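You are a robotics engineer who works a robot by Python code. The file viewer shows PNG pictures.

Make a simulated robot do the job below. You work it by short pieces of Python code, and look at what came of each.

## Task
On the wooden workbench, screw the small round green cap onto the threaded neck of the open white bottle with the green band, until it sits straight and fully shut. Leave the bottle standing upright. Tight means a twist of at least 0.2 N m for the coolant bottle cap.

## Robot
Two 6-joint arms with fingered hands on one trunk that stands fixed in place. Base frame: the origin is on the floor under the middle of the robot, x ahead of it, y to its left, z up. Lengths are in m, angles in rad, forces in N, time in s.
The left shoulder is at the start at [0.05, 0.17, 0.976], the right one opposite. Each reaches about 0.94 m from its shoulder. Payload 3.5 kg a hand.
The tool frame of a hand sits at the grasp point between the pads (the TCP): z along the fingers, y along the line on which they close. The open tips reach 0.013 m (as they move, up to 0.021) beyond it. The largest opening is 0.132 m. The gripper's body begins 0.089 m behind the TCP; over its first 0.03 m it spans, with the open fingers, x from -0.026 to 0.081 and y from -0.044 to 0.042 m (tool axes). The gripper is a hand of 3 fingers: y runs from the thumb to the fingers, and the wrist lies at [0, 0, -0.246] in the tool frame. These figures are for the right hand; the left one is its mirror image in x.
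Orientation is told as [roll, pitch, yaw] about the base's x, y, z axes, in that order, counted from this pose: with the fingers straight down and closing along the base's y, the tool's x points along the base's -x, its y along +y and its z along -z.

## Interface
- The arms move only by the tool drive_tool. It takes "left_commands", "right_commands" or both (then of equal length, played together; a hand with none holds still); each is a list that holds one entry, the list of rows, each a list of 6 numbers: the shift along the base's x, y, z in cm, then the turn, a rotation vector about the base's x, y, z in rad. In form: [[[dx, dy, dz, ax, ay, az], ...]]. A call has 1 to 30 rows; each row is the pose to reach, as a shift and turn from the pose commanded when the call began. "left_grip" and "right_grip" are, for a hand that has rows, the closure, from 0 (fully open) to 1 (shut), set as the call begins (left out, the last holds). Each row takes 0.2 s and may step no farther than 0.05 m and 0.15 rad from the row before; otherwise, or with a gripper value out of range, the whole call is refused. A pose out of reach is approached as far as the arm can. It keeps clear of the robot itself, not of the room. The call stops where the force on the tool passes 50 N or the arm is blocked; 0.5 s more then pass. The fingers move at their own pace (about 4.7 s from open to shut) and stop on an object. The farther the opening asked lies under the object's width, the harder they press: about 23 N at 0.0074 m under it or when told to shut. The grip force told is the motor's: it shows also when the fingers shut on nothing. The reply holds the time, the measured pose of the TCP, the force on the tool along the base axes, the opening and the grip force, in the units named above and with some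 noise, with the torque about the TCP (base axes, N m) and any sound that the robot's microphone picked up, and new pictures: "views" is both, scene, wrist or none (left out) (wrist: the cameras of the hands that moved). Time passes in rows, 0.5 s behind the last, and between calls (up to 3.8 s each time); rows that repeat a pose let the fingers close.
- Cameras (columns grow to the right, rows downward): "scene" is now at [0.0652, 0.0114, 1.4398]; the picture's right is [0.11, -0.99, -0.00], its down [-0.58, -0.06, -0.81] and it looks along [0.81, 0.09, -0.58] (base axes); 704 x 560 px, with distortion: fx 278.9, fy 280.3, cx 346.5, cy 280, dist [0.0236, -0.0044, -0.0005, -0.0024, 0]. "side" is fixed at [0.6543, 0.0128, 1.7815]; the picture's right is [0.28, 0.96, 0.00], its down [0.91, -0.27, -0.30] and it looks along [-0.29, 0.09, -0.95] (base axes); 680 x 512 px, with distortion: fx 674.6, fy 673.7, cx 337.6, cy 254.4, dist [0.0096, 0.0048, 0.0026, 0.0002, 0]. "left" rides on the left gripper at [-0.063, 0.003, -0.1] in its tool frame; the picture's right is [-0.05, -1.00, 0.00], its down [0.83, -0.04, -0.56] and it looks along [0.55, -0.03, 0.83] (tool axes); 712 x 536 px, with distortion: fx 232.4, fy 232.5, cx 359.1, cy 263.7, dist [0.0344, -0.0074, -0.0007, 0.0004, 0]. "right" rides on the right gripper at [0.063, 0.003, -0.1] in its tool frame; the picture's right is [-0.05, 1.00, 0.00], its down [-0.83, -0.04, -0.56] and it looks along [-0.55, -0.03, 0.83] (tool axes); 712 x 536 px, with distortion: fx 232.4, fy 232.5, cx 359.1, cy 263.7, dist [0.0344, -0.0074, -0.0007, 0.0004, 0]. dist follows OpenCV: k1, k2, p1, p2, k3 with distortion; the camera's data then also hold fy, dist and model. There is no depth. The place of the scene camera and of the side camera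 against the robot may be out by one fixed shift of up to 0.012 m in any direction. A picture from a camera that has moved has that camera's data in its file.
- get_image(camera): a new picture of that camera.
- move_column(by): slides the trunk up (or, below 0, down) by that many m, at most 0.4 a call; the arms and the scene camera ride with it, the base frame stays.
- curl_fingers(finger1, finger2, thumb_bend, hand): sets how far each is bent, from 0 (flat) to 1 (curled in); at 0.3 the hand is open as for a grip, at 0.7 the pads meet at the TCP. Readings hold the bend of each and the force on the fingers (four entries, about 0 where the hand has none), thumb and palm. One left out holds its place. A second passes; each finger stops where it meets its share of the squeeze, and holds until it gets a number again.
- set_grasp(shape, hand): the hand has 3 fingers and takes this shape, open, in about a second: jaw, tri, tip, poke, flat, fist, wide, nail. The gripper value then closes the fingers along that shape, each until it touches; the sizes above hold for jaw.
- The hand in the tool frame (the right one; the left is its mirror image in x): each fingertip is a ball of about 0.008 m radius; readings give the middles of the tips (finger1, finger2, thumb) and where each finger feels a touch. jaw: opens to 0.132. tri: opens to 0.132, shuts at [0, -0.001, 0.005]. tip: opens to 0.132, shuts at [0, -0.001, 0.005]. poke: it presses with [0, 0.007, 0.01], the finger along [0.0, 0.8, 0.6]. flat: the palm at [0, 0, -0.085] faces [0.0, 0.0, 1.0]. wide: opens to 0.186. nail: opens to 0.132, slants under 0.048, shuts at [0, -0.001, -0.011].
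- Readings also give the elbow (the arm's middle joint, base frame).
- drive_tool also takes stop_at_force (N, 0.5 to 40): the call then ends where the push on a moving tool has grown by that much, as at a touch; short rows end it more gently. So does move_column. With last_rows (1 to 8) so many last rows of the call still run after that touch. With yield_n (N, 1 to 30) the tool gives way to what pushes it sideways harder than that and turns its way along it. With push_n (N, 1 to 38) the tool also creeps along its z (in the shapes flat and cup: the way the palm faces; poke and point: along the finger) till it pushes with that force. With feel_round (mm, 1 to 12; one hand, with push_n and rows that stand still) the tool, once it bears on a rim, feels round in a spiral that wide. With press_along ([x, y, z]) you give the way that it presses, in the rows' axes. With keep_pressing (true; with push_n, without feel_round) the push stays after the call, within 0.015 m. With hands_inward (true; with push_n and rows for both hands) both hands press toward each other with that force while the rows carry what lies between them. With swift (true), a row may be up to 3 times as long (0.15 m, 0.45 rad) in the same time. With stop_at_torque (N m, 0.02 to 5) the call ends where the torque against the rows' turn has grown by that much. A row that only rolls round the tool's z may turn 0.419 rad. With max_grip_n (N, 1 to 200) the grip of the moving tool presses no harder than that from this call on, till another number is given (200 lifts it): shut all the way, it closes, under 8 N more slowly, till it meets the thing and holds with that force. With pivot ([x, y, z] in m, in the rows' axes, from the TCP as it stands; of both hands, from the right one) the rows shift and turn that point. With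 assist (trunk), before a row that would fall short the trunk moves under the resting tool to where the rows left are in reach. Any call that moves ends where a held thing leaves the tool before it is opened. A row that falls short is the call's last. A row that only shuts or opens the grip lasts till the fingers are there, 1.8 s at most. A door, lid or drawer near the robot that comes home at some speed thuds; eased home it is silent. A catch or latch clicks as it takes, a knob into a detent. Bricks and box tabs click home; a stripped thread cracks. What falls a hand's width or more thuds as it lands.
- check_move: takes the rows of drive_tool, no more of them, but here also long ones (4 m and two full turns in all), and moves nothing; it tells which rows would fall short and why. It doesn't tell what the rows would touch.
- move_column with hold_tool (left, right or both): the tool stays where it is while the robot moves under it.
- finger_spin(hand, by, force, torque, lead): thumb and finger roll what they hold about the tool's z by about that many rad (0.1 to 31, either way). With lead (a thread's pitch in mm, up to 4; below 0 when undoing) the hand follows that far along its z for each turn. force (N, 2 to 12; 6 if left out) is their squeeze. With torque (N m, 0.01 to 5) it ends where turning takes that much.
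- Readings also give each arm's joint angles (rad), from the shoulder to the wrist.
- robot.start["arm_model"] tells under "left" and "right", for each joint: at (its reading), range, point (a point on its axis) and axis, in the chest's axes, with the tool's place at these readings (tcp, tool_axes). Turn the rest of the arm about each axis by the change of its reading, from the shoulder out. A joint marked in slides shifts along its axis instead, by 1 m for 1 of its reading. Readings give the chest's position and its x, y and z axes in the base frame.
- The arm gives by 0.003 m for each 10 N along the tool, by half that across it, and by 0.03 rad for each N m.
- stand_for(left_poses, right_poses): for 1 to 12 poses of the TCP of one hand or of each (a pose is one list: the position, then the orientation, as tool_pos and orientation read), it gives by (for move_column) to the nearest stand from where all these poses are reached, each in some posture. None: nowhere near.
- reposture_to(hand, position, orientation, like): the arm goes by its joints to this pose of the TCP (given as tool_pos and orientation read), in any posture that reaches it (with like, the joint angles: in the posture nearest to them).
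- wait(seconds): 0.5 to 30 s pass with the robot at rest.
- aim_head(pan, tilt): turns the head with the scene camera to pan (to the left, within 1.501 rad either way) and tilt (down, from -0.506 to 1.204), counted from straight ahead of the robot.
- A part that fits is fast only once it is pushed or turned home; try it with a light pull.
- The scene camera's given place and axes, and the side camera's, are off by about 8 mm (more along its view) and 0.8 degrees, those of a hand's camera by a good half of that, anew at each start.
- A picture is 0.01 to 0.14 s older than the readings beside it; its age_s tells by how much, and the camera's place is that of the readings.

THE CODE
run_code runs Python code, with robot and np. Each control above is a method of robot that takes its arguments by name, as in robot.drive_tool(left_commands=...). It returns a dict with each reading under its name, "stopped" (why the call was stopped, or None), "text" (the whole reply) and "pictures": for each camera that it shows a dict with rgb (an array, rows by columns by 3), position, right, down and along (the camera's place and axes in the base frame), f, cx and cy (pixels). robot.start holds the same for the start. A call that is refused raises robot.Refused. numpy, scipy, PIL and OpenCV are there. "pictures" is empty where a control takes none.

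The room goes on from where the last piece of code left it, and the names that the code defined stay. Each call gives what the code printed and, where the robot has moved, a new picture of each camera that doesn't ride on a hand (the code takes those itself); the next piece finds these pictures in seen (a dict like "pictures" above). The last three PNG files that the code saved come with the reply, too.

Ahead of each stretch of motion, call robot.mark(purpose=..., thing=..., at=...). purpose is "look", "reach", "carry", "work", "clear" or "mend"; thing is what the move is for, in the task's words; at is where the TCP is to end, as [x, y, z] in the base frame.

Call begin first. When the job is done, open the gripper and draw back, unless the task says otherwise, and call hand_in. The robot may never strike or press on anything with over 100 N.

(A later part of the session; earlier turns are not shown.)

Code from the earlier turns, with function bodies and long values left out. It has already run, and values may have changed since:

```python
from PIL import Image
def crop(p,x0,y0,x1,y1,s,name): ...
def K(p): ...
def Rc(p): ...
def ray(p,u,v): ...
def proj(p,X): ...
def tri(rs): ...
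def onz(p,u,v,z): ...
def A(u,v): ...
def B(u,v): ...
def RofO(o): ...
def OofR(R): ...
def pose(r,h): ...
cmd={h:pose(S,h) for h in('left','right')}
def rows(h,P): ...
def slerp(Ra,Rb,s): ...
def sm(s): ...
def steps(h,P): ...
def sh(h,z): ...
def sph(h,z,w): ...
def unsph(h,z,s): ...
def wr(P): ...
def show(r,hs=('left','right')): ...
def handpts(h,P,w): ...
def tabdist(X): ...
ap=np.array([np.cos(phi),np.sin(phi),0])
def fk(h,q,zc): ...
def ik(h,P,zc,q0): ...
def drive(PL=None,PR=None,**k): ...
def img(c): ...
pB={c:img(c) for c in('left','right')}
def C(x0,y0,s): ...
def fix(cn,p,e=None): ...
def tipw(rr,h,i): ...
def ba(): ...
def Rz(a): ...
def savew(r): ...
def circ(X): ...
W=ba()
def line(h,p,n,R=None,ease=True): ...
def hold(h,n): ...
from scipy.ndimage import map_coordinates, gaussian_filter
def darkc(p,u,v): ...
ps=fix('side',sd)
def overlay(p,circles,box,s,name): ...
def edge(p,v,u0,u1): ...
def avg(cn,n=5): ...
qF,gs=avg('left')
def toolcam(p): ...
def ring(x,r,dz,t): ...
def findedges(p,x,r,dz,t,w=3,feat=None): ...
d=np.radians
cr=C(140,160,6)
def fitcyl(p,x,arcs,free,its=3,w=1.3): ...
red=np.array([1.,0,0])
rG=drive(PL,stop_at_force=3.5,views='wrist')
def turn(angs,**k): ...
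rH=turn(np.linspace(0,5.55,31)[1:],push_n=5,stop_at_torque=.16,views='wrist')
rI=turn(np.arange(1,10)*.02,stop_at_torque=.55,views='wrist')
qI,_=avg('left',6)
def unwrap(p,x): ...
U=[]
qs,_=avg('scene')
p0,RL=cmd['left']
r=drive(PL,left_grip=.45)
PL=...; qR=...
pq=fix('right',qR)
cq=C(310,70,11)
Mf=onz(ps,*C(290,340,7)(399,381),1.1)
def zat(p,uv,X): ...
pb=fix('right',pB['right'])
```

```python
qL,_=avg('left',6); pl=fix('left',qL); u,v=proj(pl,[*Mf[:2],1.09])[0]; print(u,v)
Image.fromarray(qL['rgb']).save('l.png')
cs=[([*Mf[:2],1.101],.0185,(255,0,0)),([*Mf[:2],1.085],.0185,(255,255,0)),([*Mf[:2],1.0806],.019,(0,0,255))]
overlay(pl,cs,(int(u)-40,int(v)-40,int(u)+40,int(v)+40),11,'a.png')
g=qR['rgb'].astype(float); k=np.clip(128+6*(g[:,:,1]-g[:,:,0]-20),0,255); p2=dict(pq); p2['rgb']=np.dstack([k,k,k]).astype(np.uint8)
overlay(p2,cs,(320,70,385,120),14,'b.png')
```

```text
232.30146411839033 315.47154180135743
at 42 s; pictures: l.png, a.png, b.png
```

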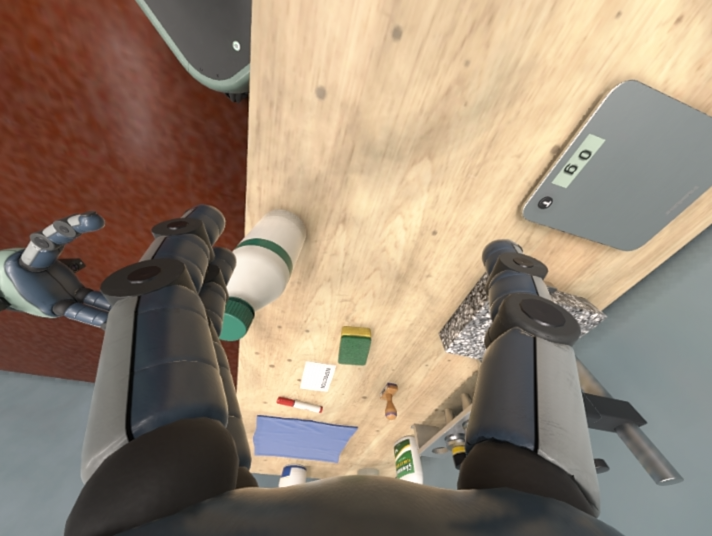

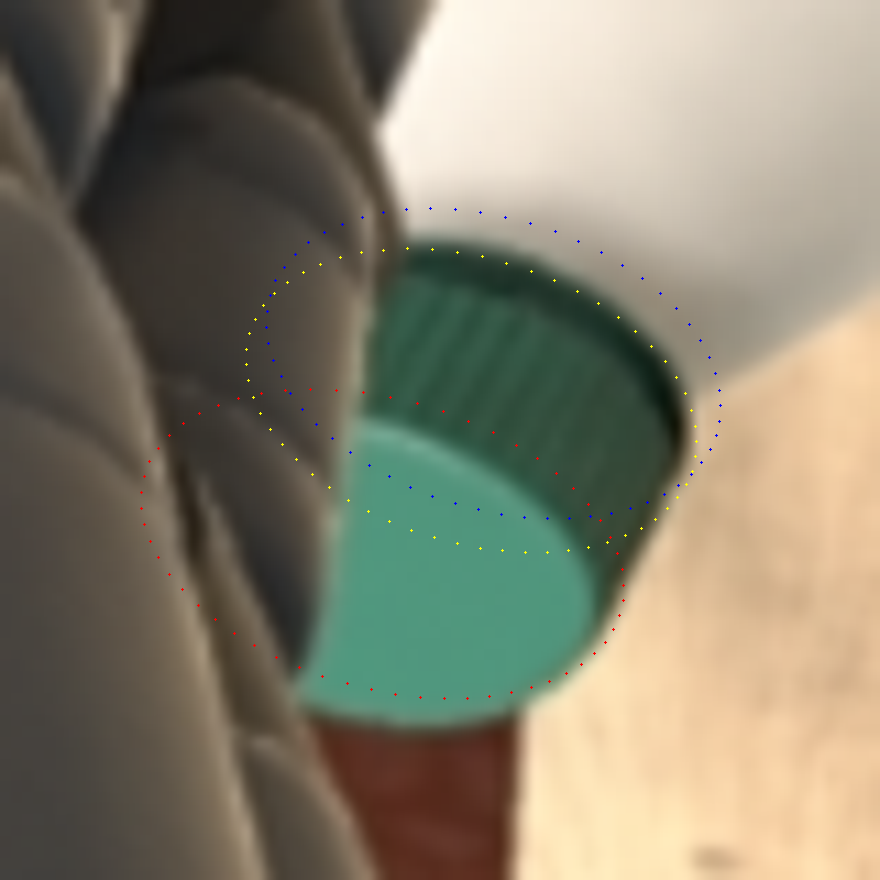

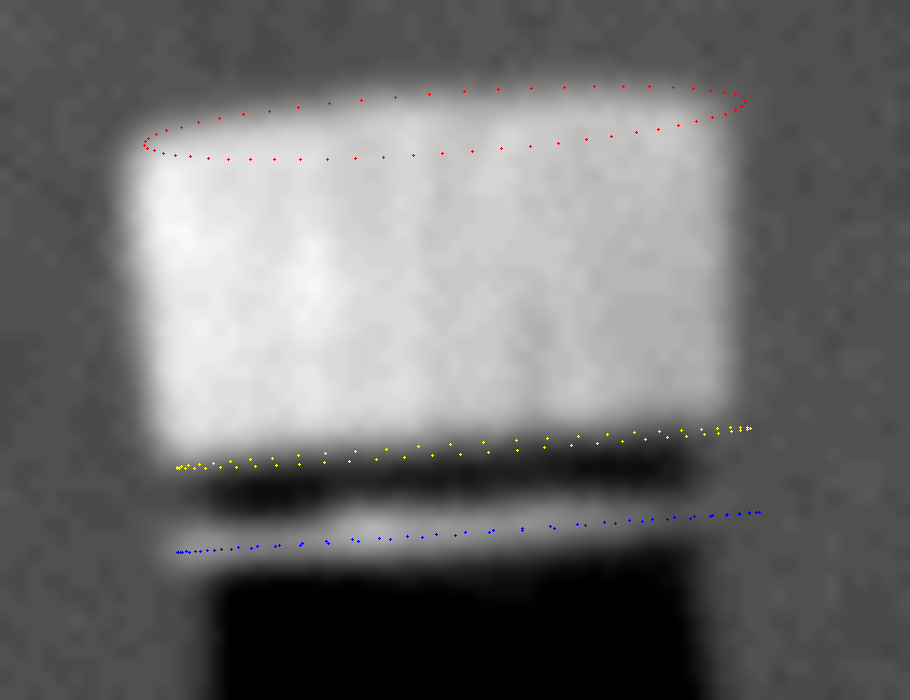

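Request:
hand_in()

```text
Handed in.
```

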